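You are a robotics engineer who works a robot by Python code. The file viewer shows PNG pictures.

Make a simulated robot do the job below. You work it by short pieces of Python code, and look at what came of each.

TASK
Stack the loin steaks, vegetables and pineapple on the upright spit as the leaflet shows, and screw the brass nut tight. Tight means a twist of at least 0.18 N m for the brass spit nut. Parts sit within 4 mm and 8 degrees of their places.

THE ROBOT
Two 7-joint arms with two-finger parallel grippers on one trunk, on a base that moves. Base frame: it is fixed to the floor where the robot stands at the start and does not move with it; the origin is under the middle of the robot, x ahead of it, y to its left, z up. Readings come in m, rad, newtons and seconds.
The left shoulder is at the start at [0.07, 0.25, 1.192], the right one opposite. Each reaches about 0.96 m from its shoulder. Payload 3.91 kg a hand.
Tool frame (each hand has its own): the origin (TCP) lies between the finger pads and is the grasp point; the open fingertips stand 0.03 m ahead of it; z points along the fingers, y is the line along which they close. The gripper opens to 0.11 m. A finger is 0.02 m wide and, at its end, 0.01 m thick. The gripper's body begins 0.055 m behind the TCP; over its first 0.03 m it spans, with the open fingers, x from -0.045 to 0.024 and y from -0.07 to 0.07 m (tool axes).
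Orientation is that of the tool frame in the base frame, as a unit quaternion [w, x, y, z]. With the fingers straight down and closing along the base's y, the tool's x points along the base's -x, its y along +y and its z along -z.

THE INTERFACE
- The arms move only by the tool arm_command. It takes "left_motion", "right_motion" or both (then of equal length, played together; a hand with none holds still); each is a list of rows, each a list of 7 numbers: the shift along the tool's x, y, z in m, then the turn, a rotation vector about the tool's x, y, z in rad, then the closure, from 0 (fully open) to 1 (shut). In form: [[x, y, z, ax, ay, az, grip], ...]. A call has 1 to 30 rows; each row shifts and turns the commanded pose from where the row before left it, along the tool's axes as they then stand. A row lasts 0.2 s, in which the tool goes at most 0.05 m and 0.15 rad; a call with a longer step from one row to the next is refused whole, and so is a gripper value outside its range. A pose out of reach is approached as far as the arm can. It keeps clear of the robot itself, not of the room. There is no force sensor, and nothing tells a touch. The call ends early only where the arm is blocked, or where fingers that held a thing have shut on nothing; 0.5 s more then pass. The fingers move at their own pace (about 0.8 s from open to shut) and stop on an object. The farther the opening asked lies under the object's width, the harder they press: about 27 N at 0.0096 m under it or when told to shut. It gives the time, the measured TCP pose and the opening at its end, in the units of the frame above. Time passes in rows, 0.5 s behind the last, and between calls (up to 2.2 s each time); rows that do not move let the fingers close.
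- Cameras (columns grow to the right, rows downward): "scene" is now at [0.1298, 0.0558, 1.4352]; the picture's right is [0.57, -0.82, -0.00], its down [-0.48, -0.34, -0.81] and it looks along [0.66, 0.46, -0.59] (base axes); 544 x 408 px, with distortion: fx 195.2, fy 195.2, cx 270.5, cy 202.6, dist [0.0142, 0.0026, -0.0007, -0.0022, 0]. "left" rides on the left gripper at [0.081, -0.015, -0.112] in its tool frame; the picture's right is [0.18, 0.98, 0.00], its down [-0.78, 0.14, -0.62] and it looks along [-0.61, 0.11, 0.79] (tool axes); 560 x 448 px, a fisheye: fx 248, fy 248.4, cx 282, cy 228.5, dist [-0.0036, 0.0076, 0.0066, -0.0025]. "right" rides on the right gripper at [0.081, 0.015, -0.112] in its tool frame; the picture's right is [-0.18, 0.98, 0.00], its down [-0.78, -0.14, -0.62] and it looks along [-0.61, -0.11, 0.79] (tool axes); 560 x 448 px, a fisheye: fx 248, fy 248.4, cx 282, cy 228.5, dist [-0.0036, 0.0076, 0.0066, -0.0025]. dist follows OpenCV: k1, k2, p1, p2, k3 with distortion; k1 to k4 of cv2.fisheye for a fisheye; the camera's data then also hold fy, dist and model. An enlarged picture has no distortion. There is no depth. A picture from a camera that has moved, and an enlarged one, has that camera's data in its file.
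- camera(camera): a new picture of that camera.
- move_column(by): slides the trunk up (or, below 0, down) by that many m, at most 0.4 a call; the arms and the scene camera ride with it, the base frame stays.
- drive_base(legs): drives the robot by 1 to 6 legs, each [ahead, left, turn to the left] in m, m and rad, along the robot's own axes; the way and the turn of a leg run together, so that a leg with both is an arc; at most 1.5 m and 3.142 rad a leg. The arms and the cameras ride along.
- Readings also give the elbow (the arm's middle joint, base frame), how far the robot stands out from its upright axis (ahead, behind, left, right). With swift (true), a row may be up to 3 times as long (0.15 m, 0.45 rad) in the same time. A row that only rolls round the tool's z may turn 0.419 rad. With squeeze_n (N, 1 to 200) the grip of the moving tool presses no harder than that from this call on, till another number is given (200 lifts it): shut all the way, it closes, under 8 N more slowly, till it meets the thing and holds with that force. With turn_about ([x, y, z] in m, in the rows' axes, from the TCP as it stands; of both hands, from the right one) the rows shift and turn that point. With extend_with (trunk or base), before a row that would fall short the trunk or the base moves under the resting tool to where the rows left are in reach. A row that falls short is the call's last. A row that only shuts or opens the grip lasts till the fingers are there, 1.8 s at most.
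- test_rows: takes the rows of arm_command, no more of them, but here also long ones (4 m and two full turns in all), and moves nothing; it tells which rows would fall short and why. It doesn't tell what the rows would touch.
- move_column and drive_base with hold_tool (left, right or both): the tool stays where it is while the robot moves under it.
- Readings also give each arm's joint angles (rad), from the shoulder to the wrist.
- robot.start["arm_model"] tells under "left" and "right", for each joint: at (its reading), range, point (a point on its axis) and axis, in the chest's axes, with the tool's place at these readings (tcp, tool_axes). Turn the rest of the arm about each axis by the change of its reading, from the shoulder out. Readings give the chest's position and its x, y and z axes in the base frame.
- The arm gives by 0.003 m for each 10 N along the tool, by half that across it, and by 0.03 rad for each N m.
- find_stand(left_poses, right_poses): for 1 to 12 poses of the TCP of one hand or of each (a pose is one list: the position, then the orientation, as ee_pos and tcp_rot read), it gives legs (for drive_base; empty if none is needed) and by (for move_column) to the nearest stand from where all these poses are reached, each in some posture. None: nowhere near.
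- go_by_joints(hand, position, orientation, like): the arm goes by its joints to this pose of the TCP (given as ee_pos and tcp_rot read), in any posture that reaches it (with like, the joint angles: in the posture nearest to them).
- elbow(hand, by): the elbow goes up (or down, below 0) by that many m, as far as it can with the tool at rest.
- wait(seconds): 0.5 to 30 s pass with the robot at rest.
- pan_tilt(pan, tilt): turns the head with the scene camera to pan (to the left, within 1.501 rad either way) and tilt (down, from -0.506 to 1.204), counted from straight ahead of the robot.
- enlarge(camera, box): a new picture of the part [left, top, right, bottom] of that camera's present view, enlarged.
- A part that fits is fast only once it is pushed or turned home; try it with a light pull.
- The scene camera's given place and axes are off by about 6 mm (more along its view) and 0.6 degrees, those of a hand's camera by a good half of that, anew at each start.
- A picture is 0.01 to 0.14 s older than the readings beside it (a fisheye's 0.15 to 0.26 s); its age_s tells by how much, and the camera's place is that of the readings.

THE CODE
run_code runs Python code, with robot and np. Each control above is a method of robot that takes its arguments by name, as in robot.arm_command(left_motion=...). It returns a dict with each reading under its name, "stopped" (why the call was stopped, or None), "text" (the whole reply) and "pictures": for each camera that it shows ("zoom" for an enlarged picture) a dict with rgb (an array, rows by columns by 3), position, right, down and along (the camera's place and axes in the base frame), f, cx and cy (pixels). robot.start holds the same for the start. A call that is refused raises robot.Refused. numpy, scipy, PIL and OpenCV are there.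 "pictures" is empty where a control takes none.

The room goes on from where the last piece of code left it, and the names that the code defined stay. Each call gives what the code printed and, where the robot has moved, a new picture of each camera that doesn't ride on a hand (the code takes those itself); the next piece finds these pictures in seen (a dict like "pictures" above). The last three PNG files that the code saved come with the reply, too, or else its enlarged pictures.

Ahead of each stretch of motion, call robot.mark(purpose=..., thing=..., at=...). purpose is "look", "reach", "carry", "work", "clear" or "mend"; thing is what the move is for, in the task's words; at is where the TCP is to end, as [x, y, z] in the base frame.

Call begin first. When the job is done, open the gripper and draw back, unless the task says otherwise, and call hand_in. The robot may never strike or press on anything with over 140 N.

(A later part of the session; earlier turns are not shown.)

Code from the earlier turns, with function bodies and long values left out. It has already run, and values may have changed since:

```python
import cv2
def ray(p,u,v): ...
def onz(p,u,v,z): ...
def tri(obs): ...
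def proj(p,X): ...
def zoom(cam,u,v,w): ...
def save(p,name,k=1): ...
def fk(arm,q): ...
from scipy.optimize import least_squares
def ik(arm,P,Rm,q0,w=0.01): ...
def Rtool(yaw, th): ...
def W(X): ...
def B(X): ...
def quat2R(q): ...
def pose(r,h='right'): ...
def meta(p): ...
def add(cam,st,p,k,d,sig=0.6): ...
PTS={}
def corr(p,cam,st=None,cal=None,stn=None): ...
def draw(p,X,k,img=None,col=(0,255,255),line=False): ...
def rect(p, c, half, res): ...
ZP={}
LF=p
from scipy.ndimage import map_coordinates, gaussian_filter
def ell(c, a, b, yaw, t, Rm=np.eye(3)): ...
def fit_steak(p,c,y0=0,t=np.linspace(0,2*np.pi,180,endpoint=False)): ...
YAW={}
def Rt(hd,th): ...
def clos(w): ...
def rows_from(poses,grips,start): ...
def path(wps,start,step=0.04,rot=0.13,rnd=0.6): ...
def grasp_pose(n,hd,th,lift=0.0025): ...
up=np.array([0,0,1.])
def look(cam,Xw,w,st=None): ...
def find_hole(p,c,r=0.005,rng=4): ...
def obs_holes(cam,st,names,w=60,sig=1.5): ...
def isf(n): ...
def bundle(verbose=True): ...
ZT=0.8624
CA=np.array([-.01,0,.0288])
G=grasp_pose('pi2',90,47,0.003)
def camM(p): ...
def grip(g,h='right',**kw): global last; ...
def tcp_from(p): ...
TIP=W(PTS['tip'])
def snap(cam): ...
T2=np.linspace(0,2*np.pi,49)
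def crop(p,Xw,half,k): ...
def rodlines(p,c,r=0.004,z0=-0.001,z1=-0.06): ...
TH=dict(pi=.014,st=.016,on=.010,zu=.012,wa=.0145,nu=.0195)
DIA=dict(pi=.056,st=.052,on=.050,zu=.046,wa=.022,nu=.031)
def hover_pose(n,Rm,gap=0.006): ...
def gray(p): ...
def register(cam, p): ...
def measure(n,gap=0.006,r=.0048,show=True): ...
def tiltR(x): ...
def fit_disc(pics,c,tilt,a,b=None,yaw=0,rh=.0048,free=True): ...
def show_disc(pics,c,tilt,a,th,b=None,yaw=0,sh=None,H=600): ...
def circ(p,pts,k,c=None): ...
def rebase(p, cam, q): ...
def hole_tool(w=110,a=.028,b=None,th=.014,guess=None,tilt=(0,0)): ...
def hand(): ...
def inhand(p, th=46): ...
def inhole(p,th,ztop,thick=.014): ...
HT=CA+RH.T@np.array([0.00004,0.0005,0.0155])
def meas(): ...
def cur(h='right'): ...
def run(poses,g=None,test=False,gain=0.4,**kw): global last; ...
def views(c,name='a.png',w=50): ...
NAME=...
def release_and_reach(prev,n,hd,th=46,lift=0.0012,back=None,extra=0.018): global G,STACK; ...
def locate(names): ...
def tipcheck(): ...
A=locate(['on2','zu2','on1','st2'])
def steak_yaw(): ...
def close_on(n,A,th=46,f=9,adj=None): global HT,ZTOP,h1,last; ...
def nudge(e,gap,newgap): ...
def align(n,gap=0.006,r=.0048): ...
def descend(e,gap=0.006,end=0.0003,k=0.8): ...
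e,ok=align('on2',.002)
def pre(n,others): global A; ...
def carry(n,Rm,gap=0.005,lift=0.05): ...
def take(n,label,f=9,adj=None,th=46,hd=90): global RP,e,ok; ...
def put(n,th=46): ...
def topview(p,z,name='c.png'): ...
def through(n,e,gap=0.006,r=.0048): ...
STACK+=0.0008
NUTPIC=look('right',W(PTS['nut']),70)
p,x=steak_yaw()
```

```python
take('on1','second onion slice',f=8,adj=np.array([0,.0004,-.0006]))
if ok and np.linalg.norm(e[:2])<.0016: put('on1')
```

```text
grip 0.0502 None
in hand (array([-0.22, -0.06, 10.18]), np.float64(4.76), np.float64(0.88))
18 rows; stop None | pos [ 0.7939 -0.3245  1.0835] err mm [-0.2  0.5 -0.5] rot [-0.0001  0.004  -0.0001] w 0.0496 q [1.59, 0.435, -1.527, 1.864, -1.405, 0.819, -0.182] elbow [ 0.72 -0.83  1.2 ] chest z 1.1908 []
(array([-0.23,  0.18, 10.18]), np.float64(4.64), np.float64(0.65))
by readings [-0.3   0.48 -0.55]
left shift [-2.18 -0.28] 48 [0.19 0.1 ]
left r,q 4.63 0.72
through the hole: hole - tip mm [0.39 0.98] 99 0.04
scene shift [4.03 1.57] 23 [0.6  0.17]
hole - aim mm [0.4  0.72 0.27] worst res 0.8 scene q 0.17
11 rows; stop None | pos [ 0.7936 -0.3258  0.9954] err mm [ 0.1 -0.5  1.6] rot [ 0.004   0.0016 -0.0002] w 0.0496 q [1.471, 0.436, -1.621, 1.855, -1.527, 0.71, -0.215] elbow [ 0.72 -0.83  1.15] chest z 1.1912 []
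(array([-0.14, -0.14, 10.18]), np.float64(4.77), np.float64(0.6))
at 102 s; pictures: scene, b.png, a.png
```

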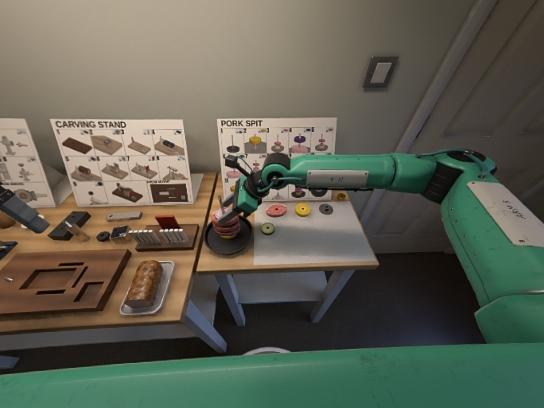

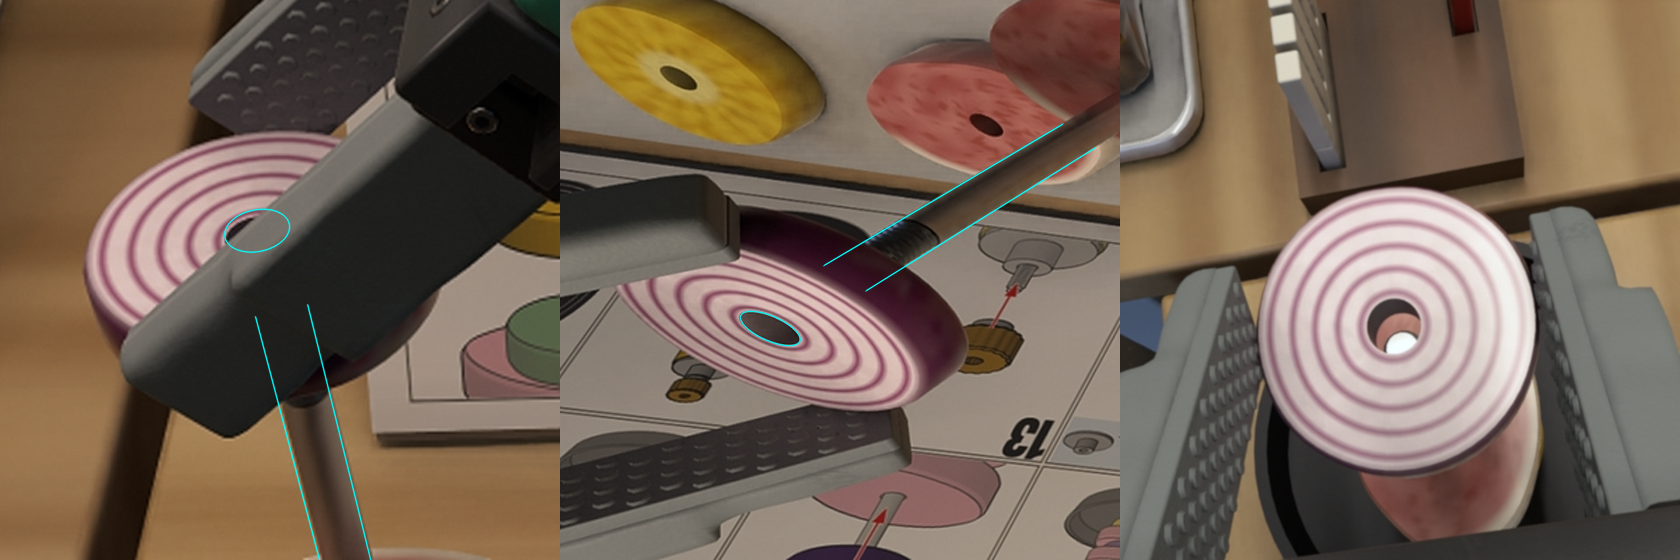

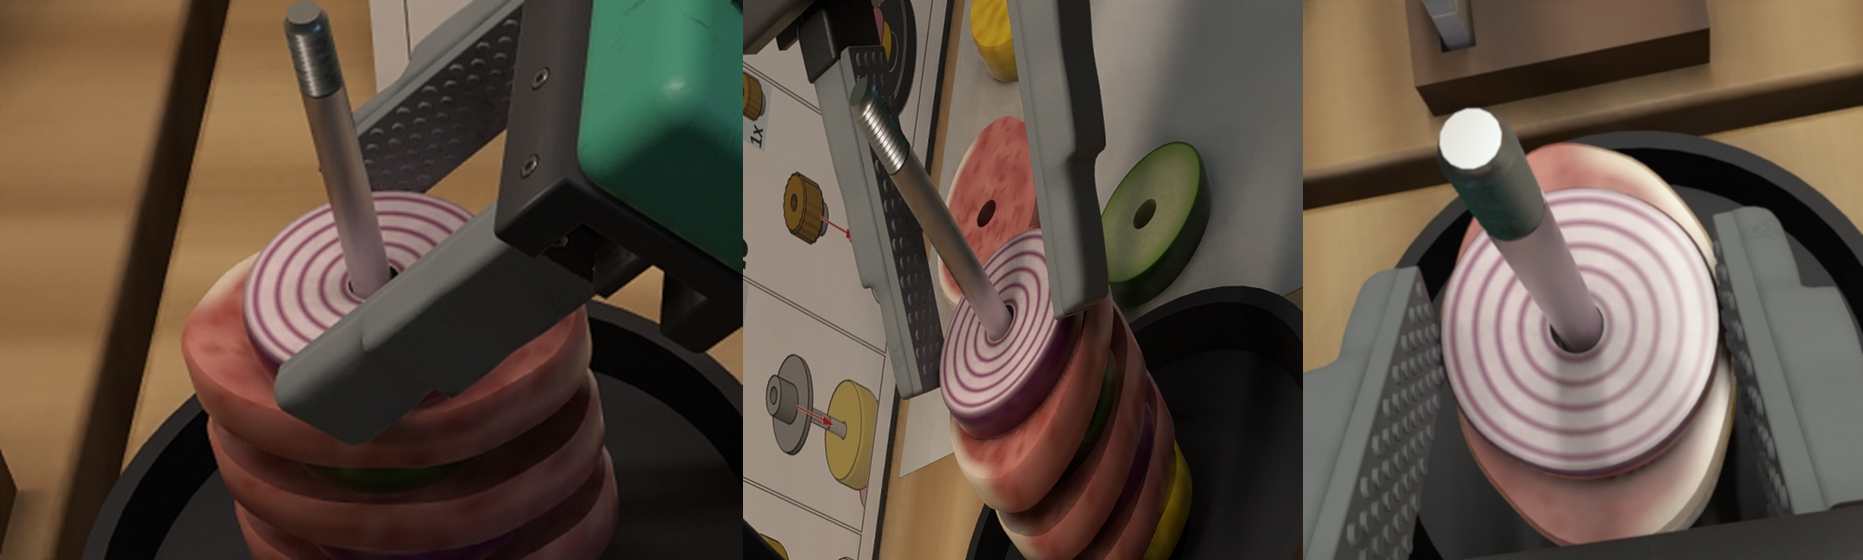

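```python
def boxpts(x,y,z,n=7): return np.stack(np.meshgrid(np.linspace(*x,n),np.linspace(*y,n),np.linspace(*z,n)),-1).reshape(-1,3)
def tool_pts(hw):
    P=[boxpts((-.011,.011),(s*hw,s*(hw+.011)),(.003,.03),3) for s in(1,-1)]+[boxpts((-.012,.012),(s*hw,s*(hw+.02)),(-.055,.005),4) for s in(1,-1)]
    P+=[boxpts((-.045,.024),(-.07,.07),(-.085,-.055),15),boxpts((-.045,.03),(-.072,.072),(-.11,-.07),15)]
    P=np.vstack(P); P=np.c_[P,np.zeros(len(P))]
    return np.vstack([P,[[0,0,-.125,.052],[0,0,-.19,.065],[.09,.017,-.124,.025]]])
LB=W(onz(corr(LF,'scene',1),989/2,616/2,0.8655)); print(LB)
def clear_leaf(P,Rm,hw=.035):
    T=tool_pts(hw); X=P+T[:,:3]@Rm.T; a=np.radians(29.5)
    d1=-(X[:,0]-LB[0])*np.cos(a)+(X[:,2]-.8655)*np.sin(a); d2=LB[1]-X[:,1]
    d=np.where((d1>0)&(d2>0),np.hypot(d1,d2),np.maximum(d1,d2))-T[:,3]; return round(float(d.min())*1e3,1)
def clear_rod(P,Rm,hw=.035):
    T=tool_pts(hw); X=P+T[:,:3]@Rm.T; d1=np.linalg.norm(X[:,:2]-TIP[:2],axis=1)-.004; d2=X[:,2]-TIP[2]
    d=np.where((d1>0)&(d2>0),np.hypot(d1,d2),np.maximum(d1,d2))-T[:,3]; return round(float(d.min())*1e3,1)
def grasp_pose(n,hd,th,lift=0.0025):
    Rm=Rt(hd,th); c=W(PTS[n]).copy(); h=TH[n[:2]]/2-lift; c[2]=ZT+lift; t=np.radians(th)
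    d=h*(np.cos(t)-np.sin(t))/(np.cos(t)+np.sin(t)) if th<44 else 0
    if th==0: d=0.01
    return c-Rm@CA-d*np.array([np.cos(np.radians(hd)),np.sin(np.radians(hd)),0]),Rm
for n,hds in(('st3',[90+YAW['st3']]),('pi1',[90,80,70]),('wash',[90,80,70])):
    for hd in hds: print(n,hd,[(th,clear_leaf(*grasp_pose(n,hd,th,.001),DIA[n[:2]]/2+.008)) for th in(46,40,35,30,25,20,0)])
print('rod',[(th,clear_rod(np.array([*TIP[:2],STACK+.011])-Rt(90,th)@CA-[0,.002,0],Rt(90,th),.026)) for th in(46,35,30,25,20)])
print('nut',[(hd,clear_leaf(*grasp_pose('nut',hd,0,.006),.0235)) for hd in range(0,360,15)])
```

```text
[ 0.9506 -0.697   0.8655]
st3 101.67906560902686 [(46, -11.7), (40, -6.8), (35, -2.9), (30, 1.0), (25, 4.8), (20, 6.9), (0, 5.7)]
pi1 90 [(46, 2.1), (40, 5.1), (35, 5.1), (30, 5.1), (25, 5.1), (20, 5.1), (0, 5.2)]
pi1 80 [(46, 5.7), (40, 5.8), (35, 5.9), (30, 6.0), (25, 6.1), (20, 6.2), (0, 4.2)]
pi1 70 [(46, 7.5), (40, 7.7), (35, 7.9), (30, 7.8), (25, 7.0), (20, 6.1), (0, 4.4)]
wash 90 [(46, 14.1), (40, 14.1), (35, 14.1), (30, 14.1), (25, 14.1), (20, 14.2), (0, 14.3)]
wash 80 [(46, 14.5), (40, 14.6), (35, 14.7), (30, 14.8), (25, 14.9), (20, 15.1), (0, 13.0)]
wash 70 [(46, 15.7), (40, 15.9), (35, 16.1), (30, 16.0), (25, 15.2), (20, 14.3), (0, 12.6)]
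rod [(46, 22.1), (35, 22.0), (30, 18.7), (25, 15.9), (20, 13.6)]
nut [(0, -1.1), (15, 4.9), (30, -14.2), (45, -18.0), (60, -4.1), (75, 13.3), (90, 11.1), (105, -6.5), (120, -6.2), (135, -4.6), (150, -6.9), (165, -14.7), (180, -1.1), (195, 4.9), (210, 6.8), (225, 14.5), (240, 12.8), (255, 6.4), (270, -3.9), (285, -11.0), (300, -7.2), (315, -5.4), (330, -7.5), (345, 0.1)]
at 102 s; pictures: none, as the robot has not moved
```

```python
def release_and_reach(prev,n,hd,th=46,lift=0.001,back=(0,-0.06,0.012),extra=0.016,test=False):
    global G,STACK
    P0,R0=cur(); G=grasp_pose(n,hd,th,lift); bk=P0+np.array(back)
    ps=path([(bk,R0),(G[0]+up*0.045,G[1]),(G[0]+up*0.012,G[1])],(P0,R0),step=0.038)+[(G[0]+up*0.004,G[1]),G,G,G]
    g0=clos(DIA[prev[:2]]+0.017); g1=clos(DIA[n[:2]]+extra); g1=g0 if abs(g1-g0)<0.03 else g1
    cl=min(clear_leaf(*p,.055*(1-g1)) for p in ps); cr=min(clear_rod(*p,.055*(1-g0)) for p in ps); print('clear leaflet',cl,'rod',cr)
    assert cl>3 and cr>3
    t=robot.test_rows(right_motion=rows_from(ps,[g1]*len(ps),(P0,R0)))['text']; assert 'every row' in t,t
    if test: return
    STACK+=TH[prev[:2]]
    robot.mark(purpose='clear',thing=NAME[prev[:2]],at=B(bk).tolist()); grip(g0)
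    robot.mark(purpose='reach',thing=NAME[n[:2]],at=B(G[0]).tolist())
    run(ps,[g0]*4+[g1]*(len(ps)-4))
STACK+=0.0005
release_and_reach('on1','st3',90+YAW['st3'],th=21,lift=0.0015)
pre('st3',['zu1']); print(inhole(hand(),21,W(PTS['st3'])[2]-A[2]))
```

```text
clear leaflet 7.6 rod 29.2
grip 0.0667 None [ 0.7934 -0.3253  0.993 ]
12 rows; stop None | pos [ 0.8979 -0.4812  0.893 ] err mm [ 1.2 -0.9 -1.4] rot [0.002  0.0017 0.0016] w 0.0667 q [1.457, 0.504, -1.714, 1.524, -1.391, 1.105, -0.824] elbow [ 0.71 -0.85  1.15] chest z 1.1922 []
2 holes; corner rel. part mm [ 2.77 -5.47  0.63] res 0.9
scene shift [3.35 3.19] 52 [0.26 0.14]
 match 0.98
left shift [-2.49 -0.29] 36 [0.21 0.11]
 match 0.7
tip moved mm [-0.26 -0.51 -0.16]
(array([-1.58,  5.89, 15.21]), np.float64(4.91), np.float64(0.64))
at 106 s; pictures: scene, a.png
```

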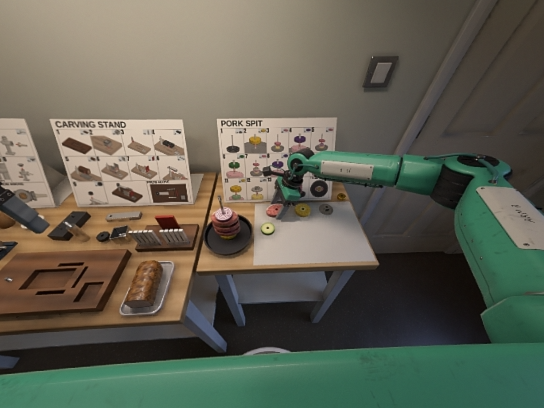

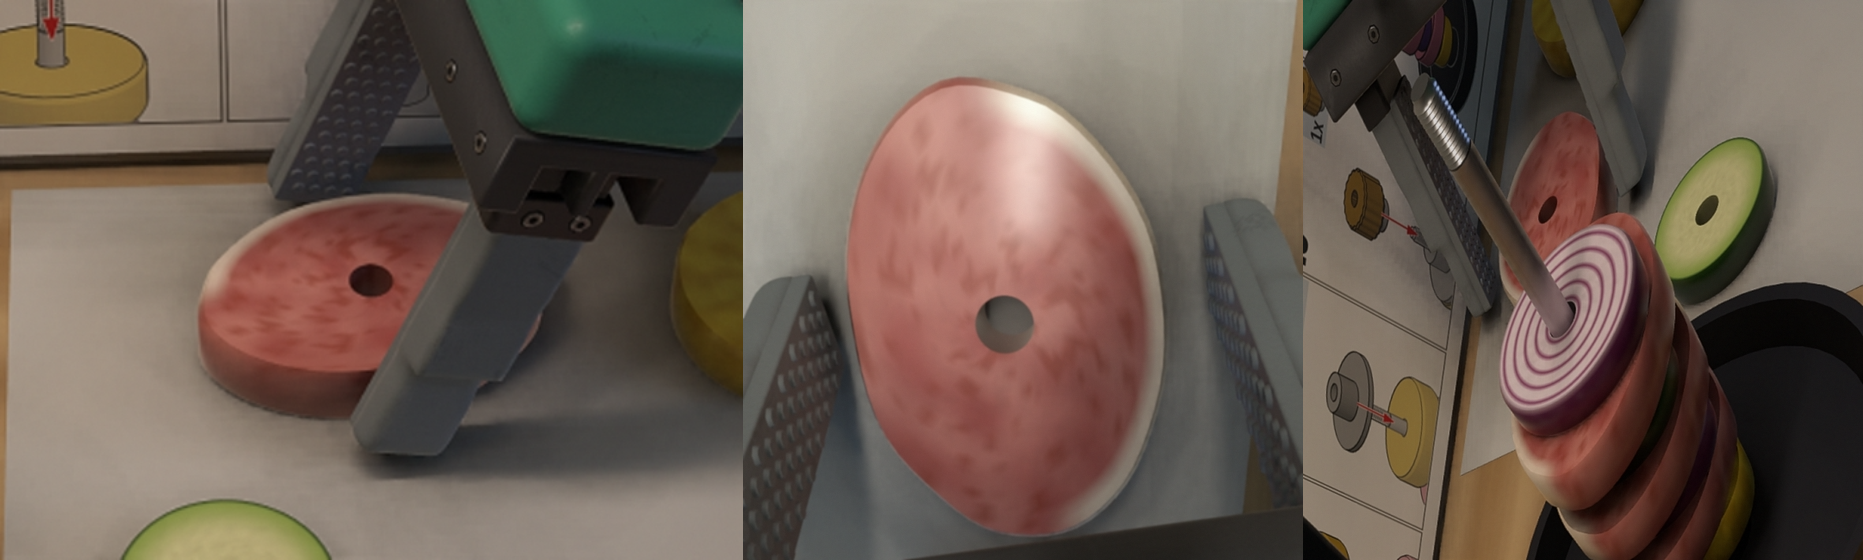

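```python
take('st3','fourth loin steak',th=21,adj=np.array([-.0017,.002,.0003]))
```

```text
grip 0.0521 None
in hand (array([-0.35,  2.52, 14.91]), np.float64(4.83), np.float64(0.58))
steak in hand [ 0.1041  0.0121  0.6232 38.1971 25.4041]
16 rows; stop None | pos [ 0.7927 -0.3135  1.0876] err mm [-1.5  1.3 -1. ] rot [-0.0052 -0.0007  0.0057] w 0.0515 q [1.789, 0.236, -1.625, 1.716, -1.332, 1.176, -0.094] elbow [ 0.74 -0.75  1.28] chest z 1.1903 []
(array([-0.33,  2.48, 14.91]), np.float64(4.8), np.float64(0.72))
by readings [-1.53  1.18 -1.02]
left shift [-2.21 -0.38] 33 [0.11 0.12]
left r,q 4.74 0.74
tip not seen
scene shift [ 4.7  -0.01] 24 [0.18 0.05]
hole - aim mm [-1.76  0.71 -0.52] worst res 0.5 scene q 0.09
at 111 s; pictures: scene, b.png
```

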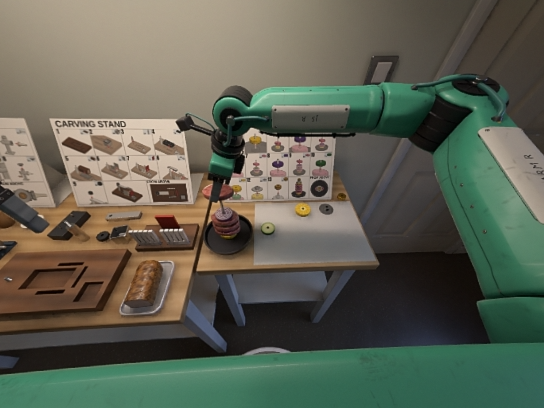

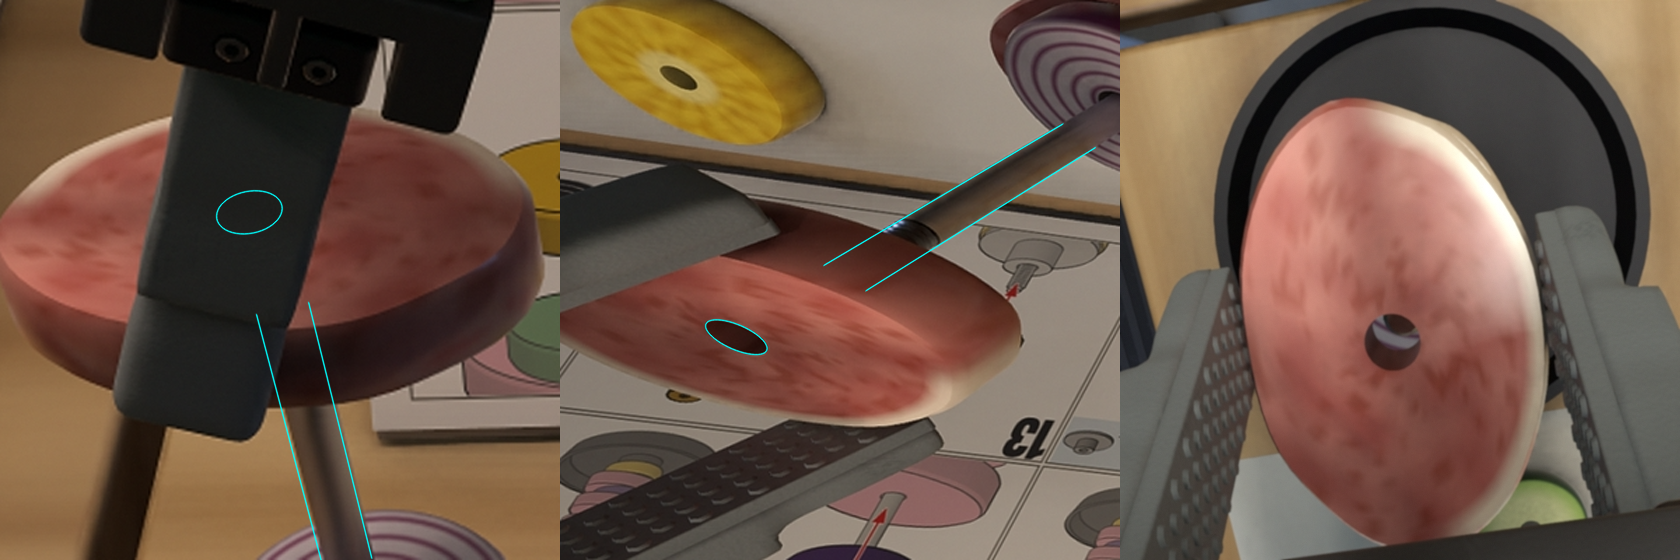

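```python
def through_show(n,e,gap=.005,r=.0048,w=47):
    full=robot.camera(camera='right')['pictures']['right']; tp,tr=tcp_from(full); cp=W(tp+tr@HT)
    pc=corr(look('right',cp,w),'right'); c,r_,sc=find_hole(pc,cp,r,rng=2)
    tip=c-e-up*(TH[n[:2]]+gap); q=crop(pc,c,130,3); q['rgb']=(255*(q['rgb']/255.)**.6)
    im=draw(q,B(ell(tip,.003,.003,0,T2)),3,line=True); draw(q,B(ell(tip-up*.0015,.004,.004,0,T2)),3,im,line=True,col=(255,255,0)); draw(q,B(ell(c-up*TH[n[:2]],r,r,0,T2)),3,im,line=True,col=(255,0,255))
    save(np.hstack([im,draw(q,B([c]),3)]),'a.png'); o=proj(q,B(tip))*3
    print('tip px',o,'per mm X',proj(q,B(tip+[.001,0,0]))*3-o,'per mm Y',proj(q,B(tip+[0,.001,0]))*3-o)
through_show('st3',e)
qs=register('scene',snap('scene')); print(fit_steak(qs,TIP+e+up*.021))
```

```text
tip px [506.4902 242.6927] per mm X [35.4648 -6.0354] per mm Y [ -6.4415 -35.1096]
scene shift [ 4.7  -0.01] 24 [0.17 0.05]
(array([-0.4364,  0.0564, -6.1796, 38.2603, 25.4225]), np.float64(-4.035586867647376))
at 111 s; pictures: a.png
```

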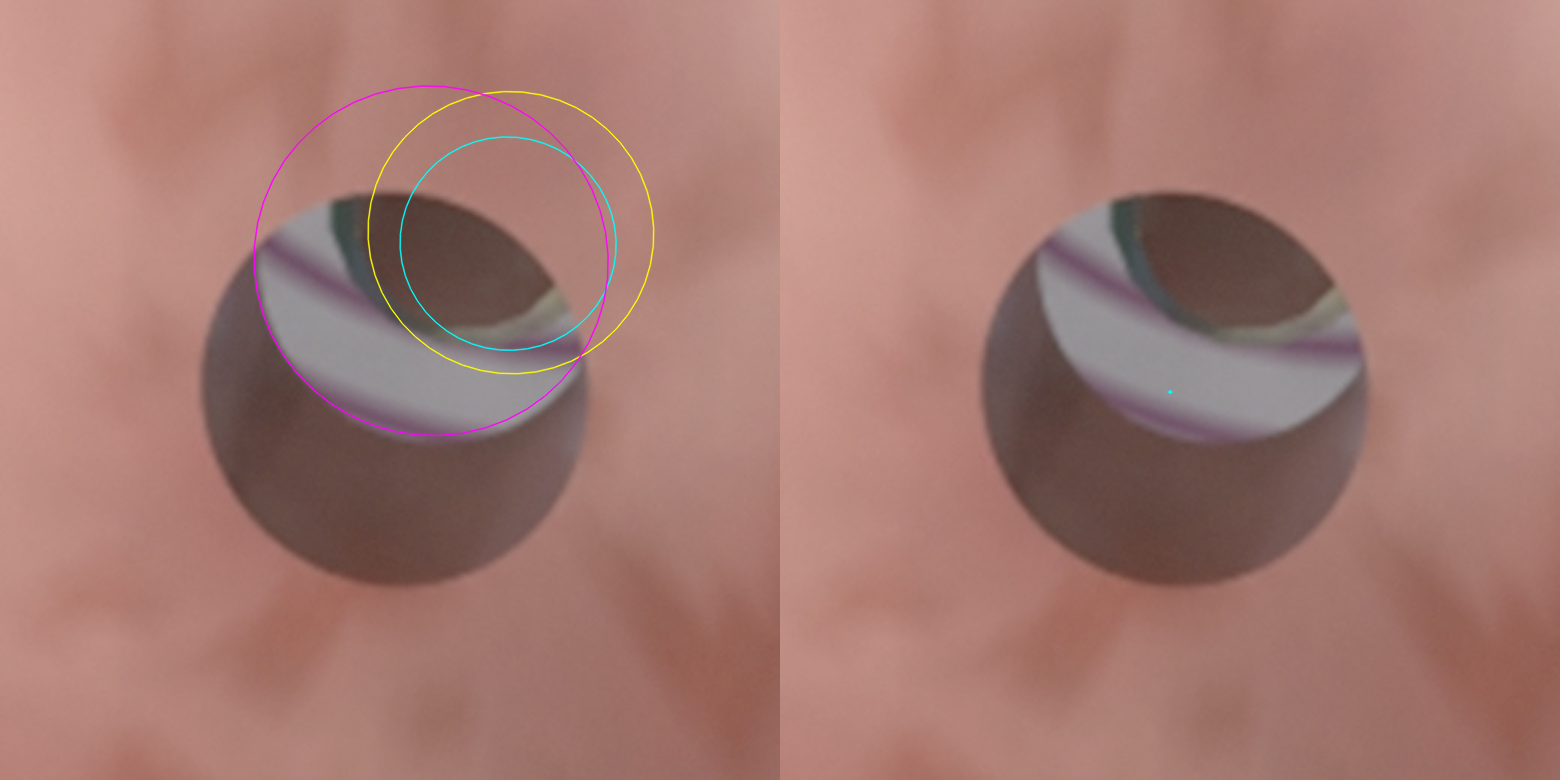

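```python
e=np.array([-.00075,-.0002,-.0011]); put('st3',21)
```

```text
10 rows; stop None | pos [ 0.7944 -0.314   1.0113] err mm [0.4 0.1 1.3] rot [-0.0031  0.      0.0039] w 0.0515 q [1.702, 0.229, -1.719, 1.73, -1.436, 1.072, -0.084] elbow [ 0.75 -0.75  1.24] chest z 1.1899 []
(array([-0.19,  2.74, 14.91]), np.float64(4.62), np.float64(0.43))
at 113 s; pictures: scene, a.png
```

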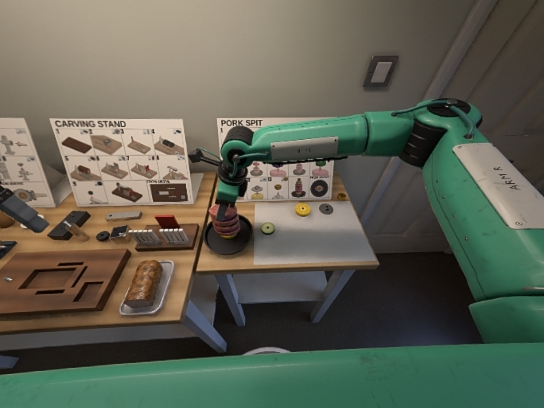

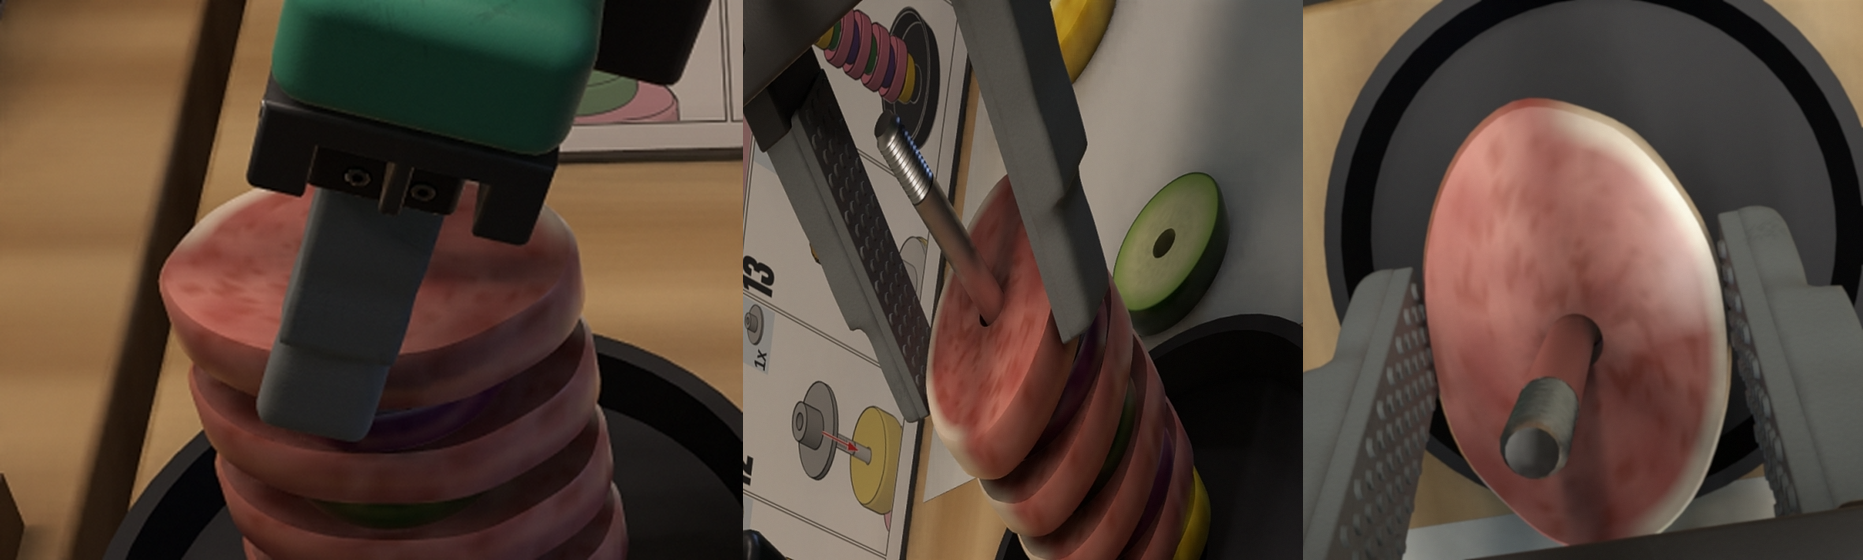

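```python
release_and_reach('st3','zu1',90,th=21,lift=0.0012,back=(0,-0.07,0.012))
A=locate(['zu1','pi1']); print(inhole(hand(),21,W(PTS['zu1'])[2]-A[2]), meas()[0]+meas()[1]@CA-[*W(PTS['zu1'])[:2],ZT]); p,x=steak_yaw(); topview(p,STACK)
save(np.hstack([cv2.resize(look('scene',W(PTS['zu1']),45)['rgb'],(743,560)),hand()['rgb']]),'a.png')
```

```text
clear leaflet 80.2 rod 25.2
grip 0.0683 None [ 0.7949 -0.3132  1.0095]
11 rows; stop None | pos [ 0.814  -0.4433  0.8937] err mm [-0.6  1.2 -0.4] rot [-0.0014 -0.0015 -0.005 ] w 0.0623 q [1.532, 0.51, -1.841, 1.822, -1.583, 0.944, -0.269] elbow [ 0.71 -0.85  1.17] chest z 1.1916 []
1 holes; corner rel. part mm [ 0.68 -2.72  0.5 ] res 0.5
(array([-0.73,  2.6 , 11.28]), np.float64(4.91), np.float64(0.76)) [-0.0005 -0.001   0.0008]
scene shift [3.88 3.91] 43 [1.13 0.76]
steak on spit [ 0.3951 -0.2304  4.2059 39.2249 26.1193] -7.450926664748875
at 116 s; pictures: scene, c.png, a.png
```

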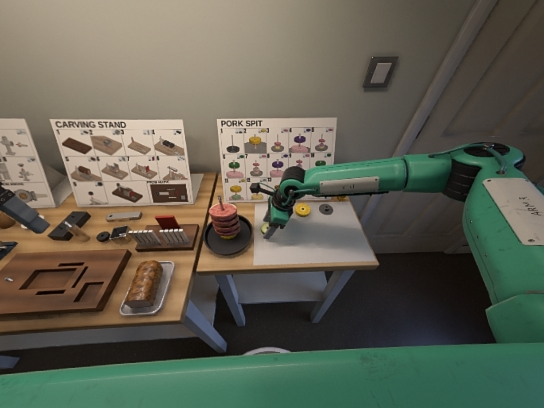

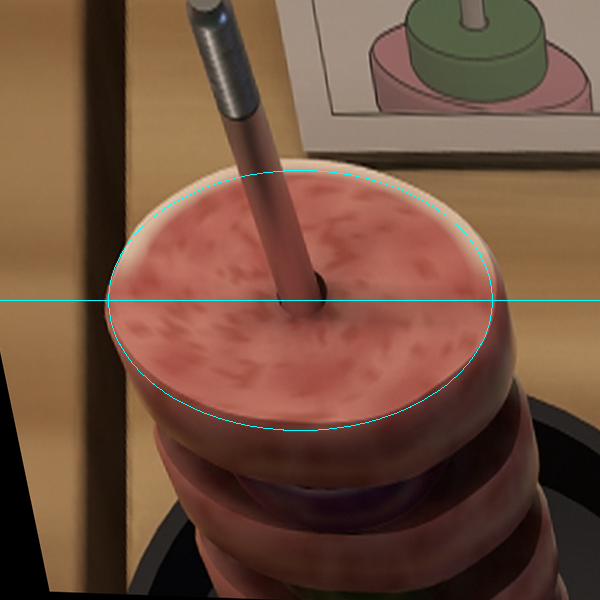

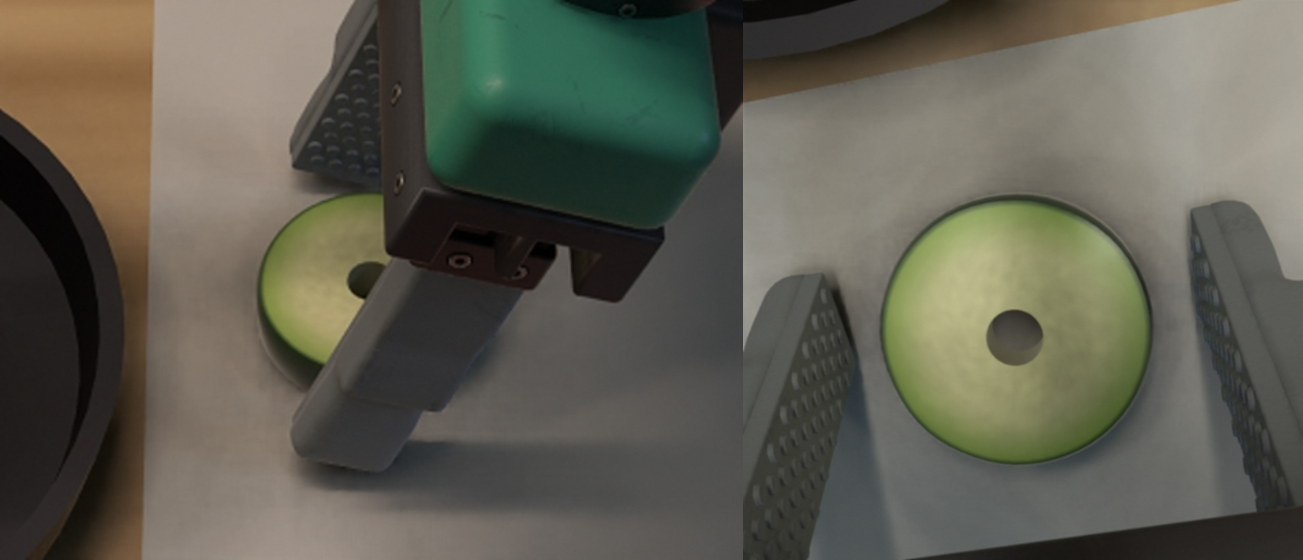

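```python
def tex_yaw(p,z):
    def prep(im):
        g=im.astype('float32'); g=g[...,1]/(g[...,0]+1); return (gaussian_filter(g,1.5)-gaussian_filter(g,10)).astype('float32')
    b=prep(rect(p,[*TIP[:2],z],.045,.00025)); out=[]
    for n in YAW:
        a=prep(rect(ZP[n],W(PTS[n]),.045,.00025)); best=[]
        m=np.zeros((360,360),'uint8'); cv2.ellipse(m,(180,180),(135,85),0,0,360,1,-1); m[:205,125:215]=0
        for d in np.arange(-8,8.1,.5):
            ar=cv2.warpAffine(a,cv2.getRotationMatrix2D((179.5,179.5),d-YAW[n],1),(360,360))
            best.append((cv2.matchTemplate(b,ar[14:-14,14:-14],cv2.TM_CCOEFF_NORMED,mask=m[14:-14,14:-14]).max(),d))
        out.append(tuple(round(float(v),2) for v in max(best)))
    print('yaw by texture',out)
tex_yaw(p,STACK); STACK+=0.0005
take('zu1','second zucchini slice',f=8,th=21); through_show('zu1',e)
```

```text
yaw by texture [(0.97, 0.0), (0.86, -0.5), (0.69, -1.0), (0.65, 1.5)]
grip 0.0465 None [ 0.8154 -0.444   0.8937]
in hand (array([-0.12,  2.83, 11.28]), np.float64(4.83), np.float64(0.73))
15 rows; stop None | pos [ 0.7946 -0.3153  1.0885] err mm [ 0.6 -0.2  0.3] rot [ 0.0031 -0.0022  0.0014] w 0.0459 q [1.801, 0.243, -1.639, 1.717, -1.316, 1.157, -0.112] elbow [ 0.73 -0.75  1.28] chest z 1.1909 []
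(array([-0.09,  2.84, 11.28]), np.float64(4.79), np.float64(0.8))
by readings [ 0.65 -0.16  0.33]
left shift [-2.26 -0.23] 43 [0.17 0.1 ]
left r,q 4.72 0.73
tip not seen
scene shift [4.85 0.95] 30 [0.16 0.19]
hole - aim mm [ 0.36 -0.64  0.75] worst res 0.5 scene q 0.04
tip px [413.1957 240.0042] per mm X [35.3352 -5.864 ] per mm Y [ -6.3154 -35.1504]
at 120 s; pictures: scene, b.png, a.png
```

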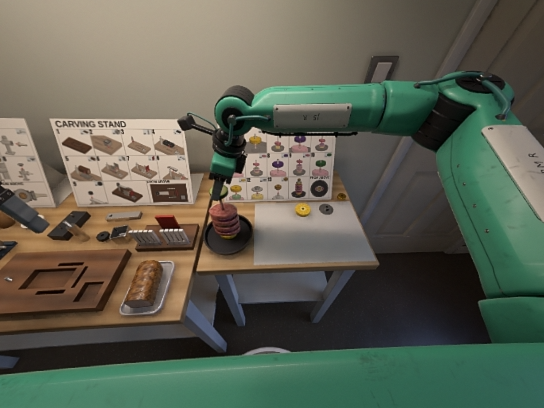

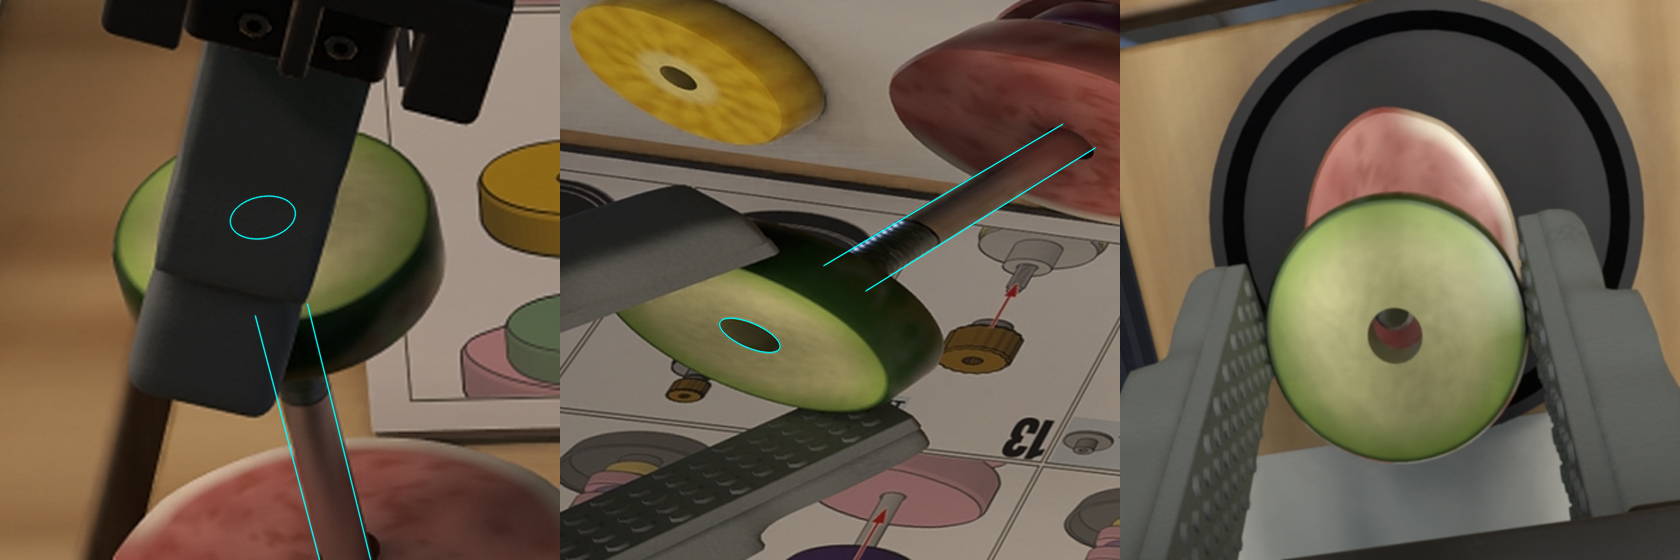

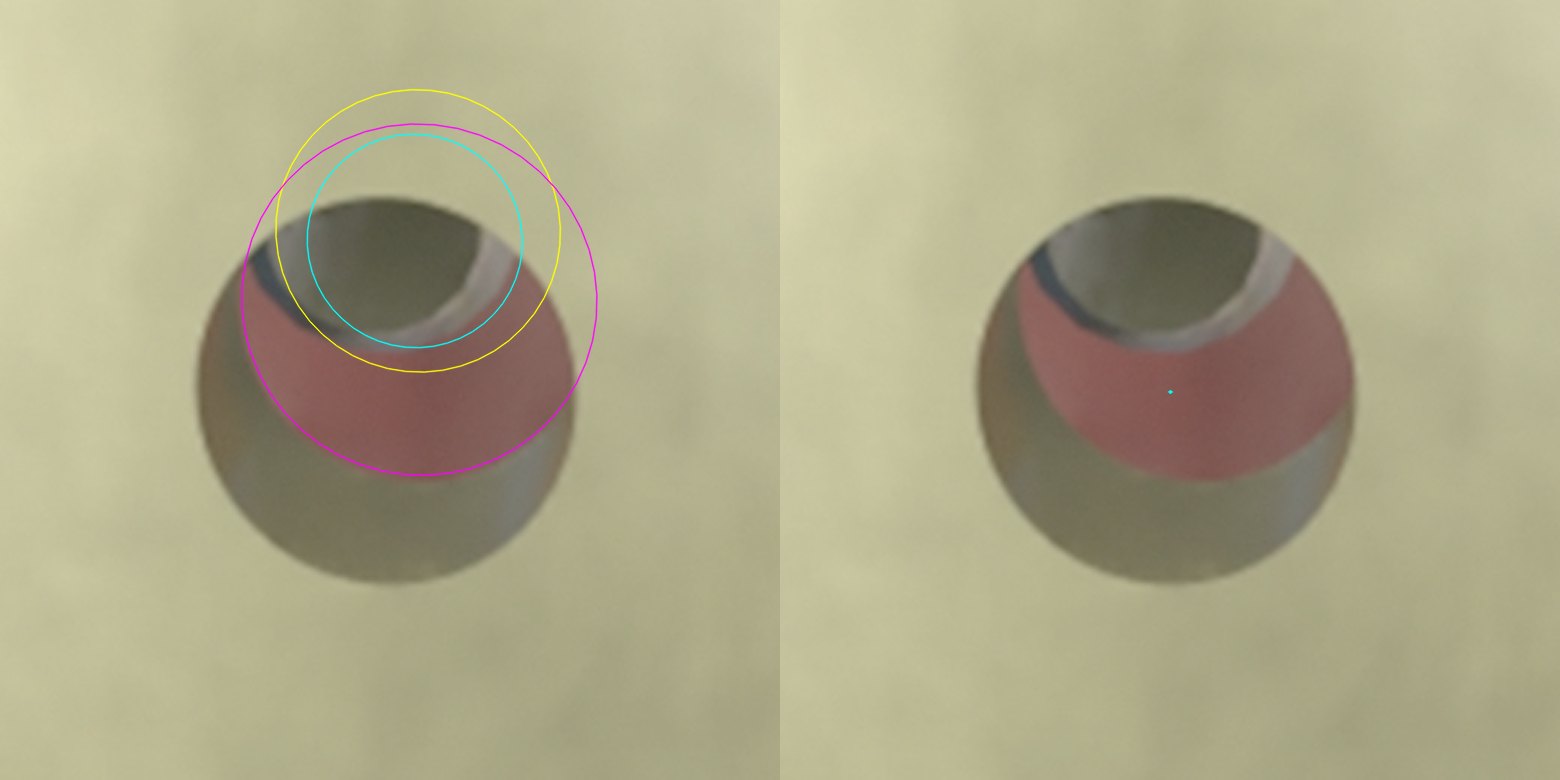

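```python
e=np.array([.0013,-.00135,.00015])
def descend(e,gap=0.006,end=0.0003,k=0.85):
    P0,R0=cur(); D=TIP[2]+gap+e[2]-STACK-end; lat=-k*np.array([e[0],e[1],0]); g=gap+e[2]
    st=[max(g-.003,.0003),.002,.003,.005]; tail=[.007,.003]; rem=D-sum(st)-sum(tail); n=int(np.ceil(rem/0.015))
    zs=np.cumsum(st+[rem/n]*n+tail); ps=[(P0+lat+np.array([-.002,0,-1])*z_,R0) for z_ in zs]; return ps+[ps[-1]]
put('zu1',21)
```

```text
10 rows; stop None | pos [ 0.793  -0.3138  1.0263] err mm [-0.   0.2  0.8] rot [ 0.003  -0.0014  0.001 ] w 0.0459 q [1.73, 0.234, -1.719, 1.737, -1.407, 1.066, -0.093] elbow [ 0.74 -0.75  1.25] chest z 1.1923 []
(array([ 0.11,  2.64, 11.28]), np.float64(5.13), np.float64(0.35))
at 122 s; pictures: scene, a.png
```

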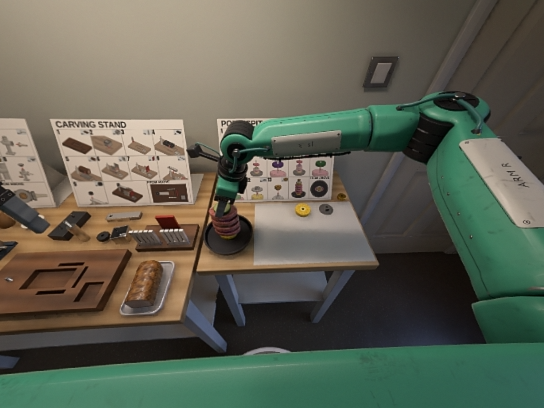

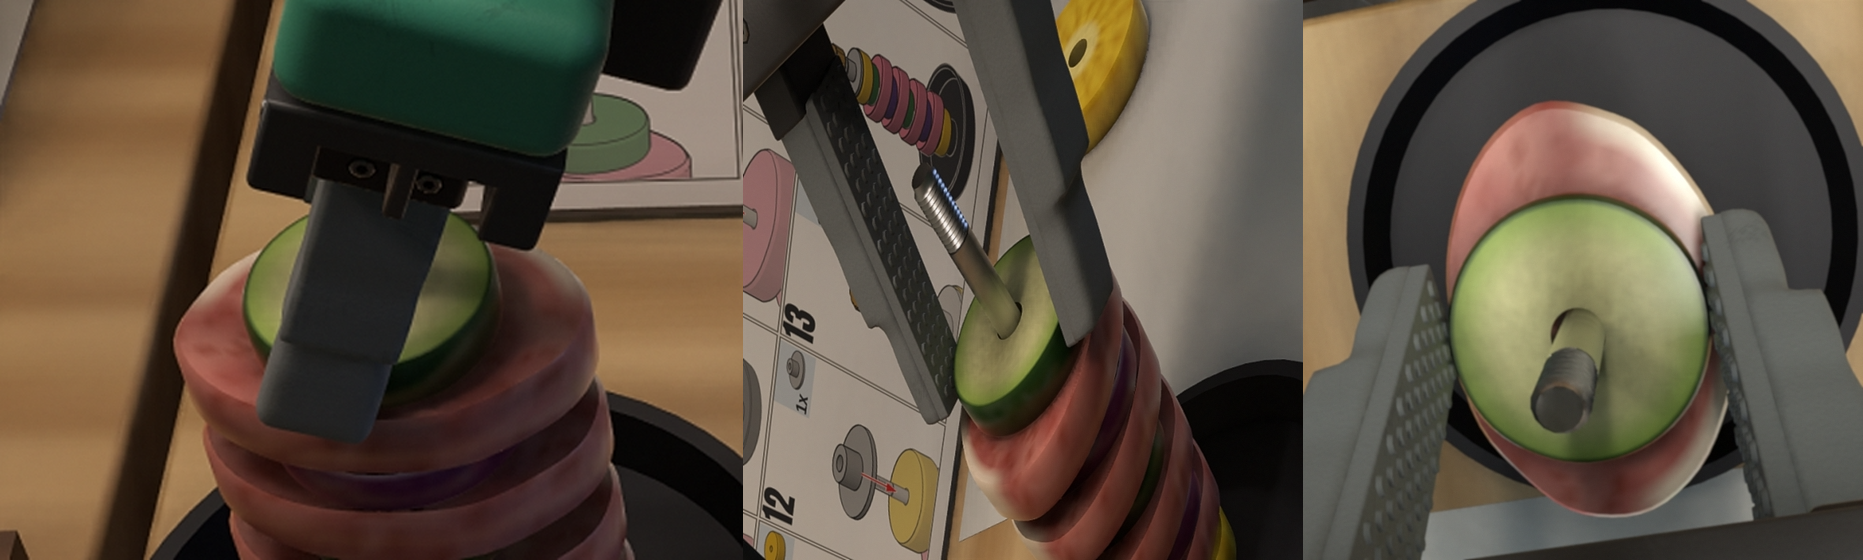

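```python
release_and_reach('zu1','pi1',82,th=21,lift=0.0016,back=(0,-0.06,0.015),extra=0.015)
def corner(n,th):
    global A
    P,Rm=meas(); A=P+Rm@CA; print('corner by readings',((A-[*W(PTS[n])[:2],ZT])*1e3).round(2),'in hand',inhole(hand(),th,W(PTS[n])[2]-A[2]))
    save(np.hstack([cv2.resize(look('scene',W(PTS[n]),45)['rgb'],(743,560)),hand()['rgb'],np.rot90(look('left',[*TIP[:2],STACK],60)['rgb'],-1)]),'a.png')
corner('pi1',21); tipcheck()
```

```text
clear leaflet 6.6 rod 26.7
grip 0.0627 None [ 0.7931 -0.313   1.0235]
15 rows; stop None | pos [ 0.8955 -0.5783  0.8939] err mm [ 0.3 -0.3 -0.6] rot [0.0025 0.0041 0.0019] w 0.0706 q [1.527, 0.73, -1.817, 1.67, -1.429, 0.979, -0.559] elbow [ 0.66 -0.93  1.17] chest z 1.1913 []
corner by readings [-0.15 -2.58  1.05] in hand (array([-1.  ,  4.52, 13.35]), np.float64(4.91), np.float64(0.82))
scene shift [1.75 0.23] 50 [0.75 0.19]
 match 0.98
left shift [-1.94 -0.38] 69 [0.12 0.1 ]
 match 0.93
tip moved mm [-0.18 -0.27 -0.01]
at 126 s; pictures: scene, a.png
```

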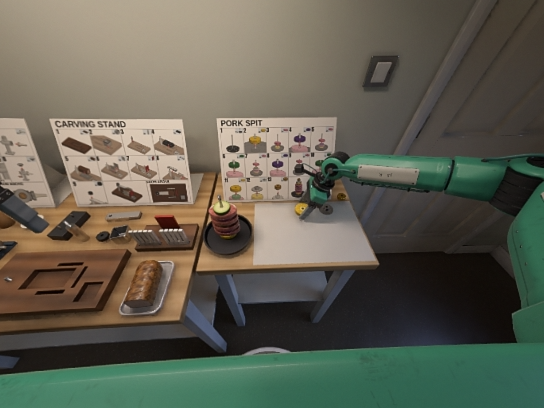

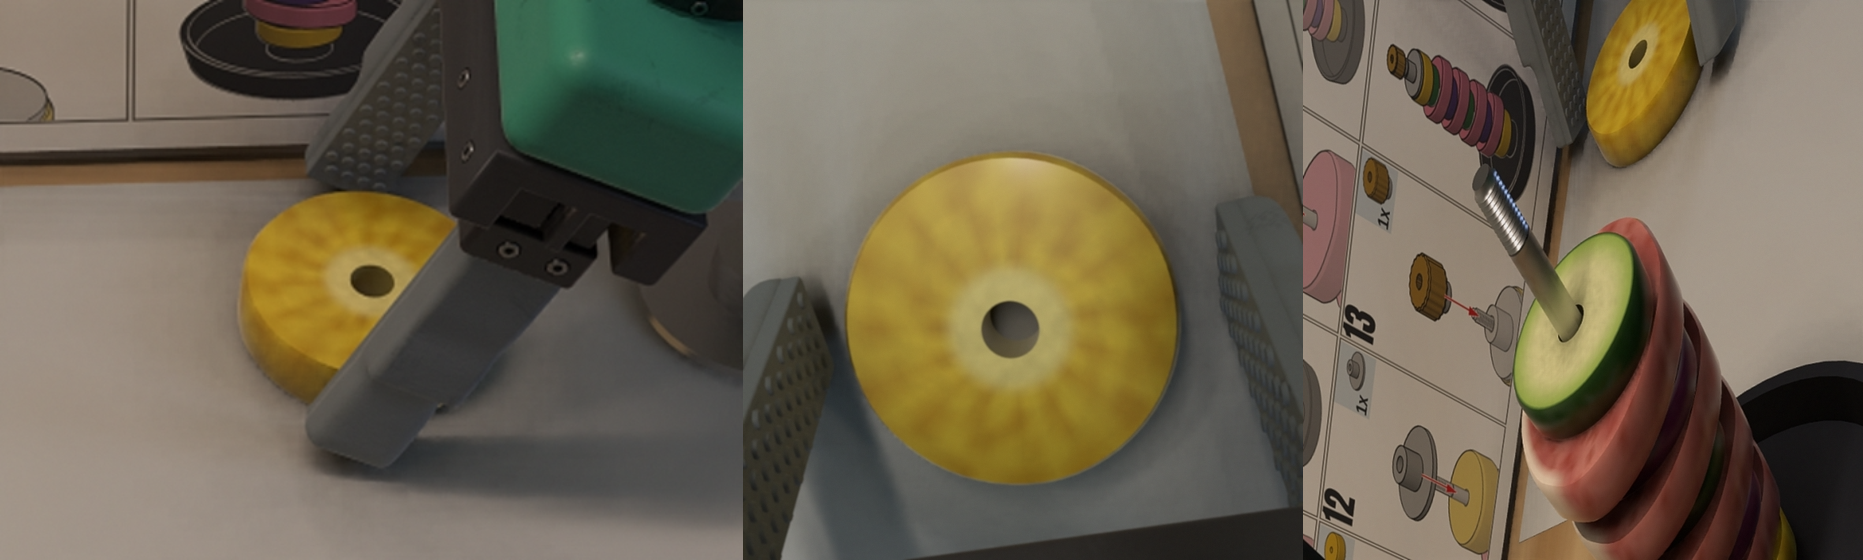

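```python
take('pi1','second pineapple slice',f=9,th=21,hd=86,adj=np.array([-.0006,.0015,0])); through_show('pi1',e)
```

```text
grip 0.0557 None
in hand (array([ 0.01,  4.09, 13.35]), np.float64(4.81), np.float64(0.79))
17 rows; stop None | pos [ 0.794  -0.3152  1.086 ] err mm [ 0.5  1.1 -2.1] rot [-0.0039  0.0028 -0.0001] w 0.0552 q [1.826, 0.237, -1.669, 1.73, -1.326, 1.134, -0.023] elbow [ 0.73 -0.75  1.29] chest z 1.1912 []
(array([ 0.  ,  4.09, 13.35]), np.float64(4.79), np.float64(0.83))
by readings [ 0.45  1.02 -2.12]
left shift [-2.14 -0.25] 39 [0.11 0.07]
left r,q 4.75 0.74
tip not seen
scene shift [5.03 1.93] 31 [0.15 0.08]
hole - aim mm [ 0.19 -0.05 -0.68] worst res 1.4 scene q 0.06
tip px [428.2421 250.3861] per mm X [35.1337 -8.3752] per mm Y [ -8.8885 -34.9677]
at 132 s; pictures: scene, b.png, a.png
```

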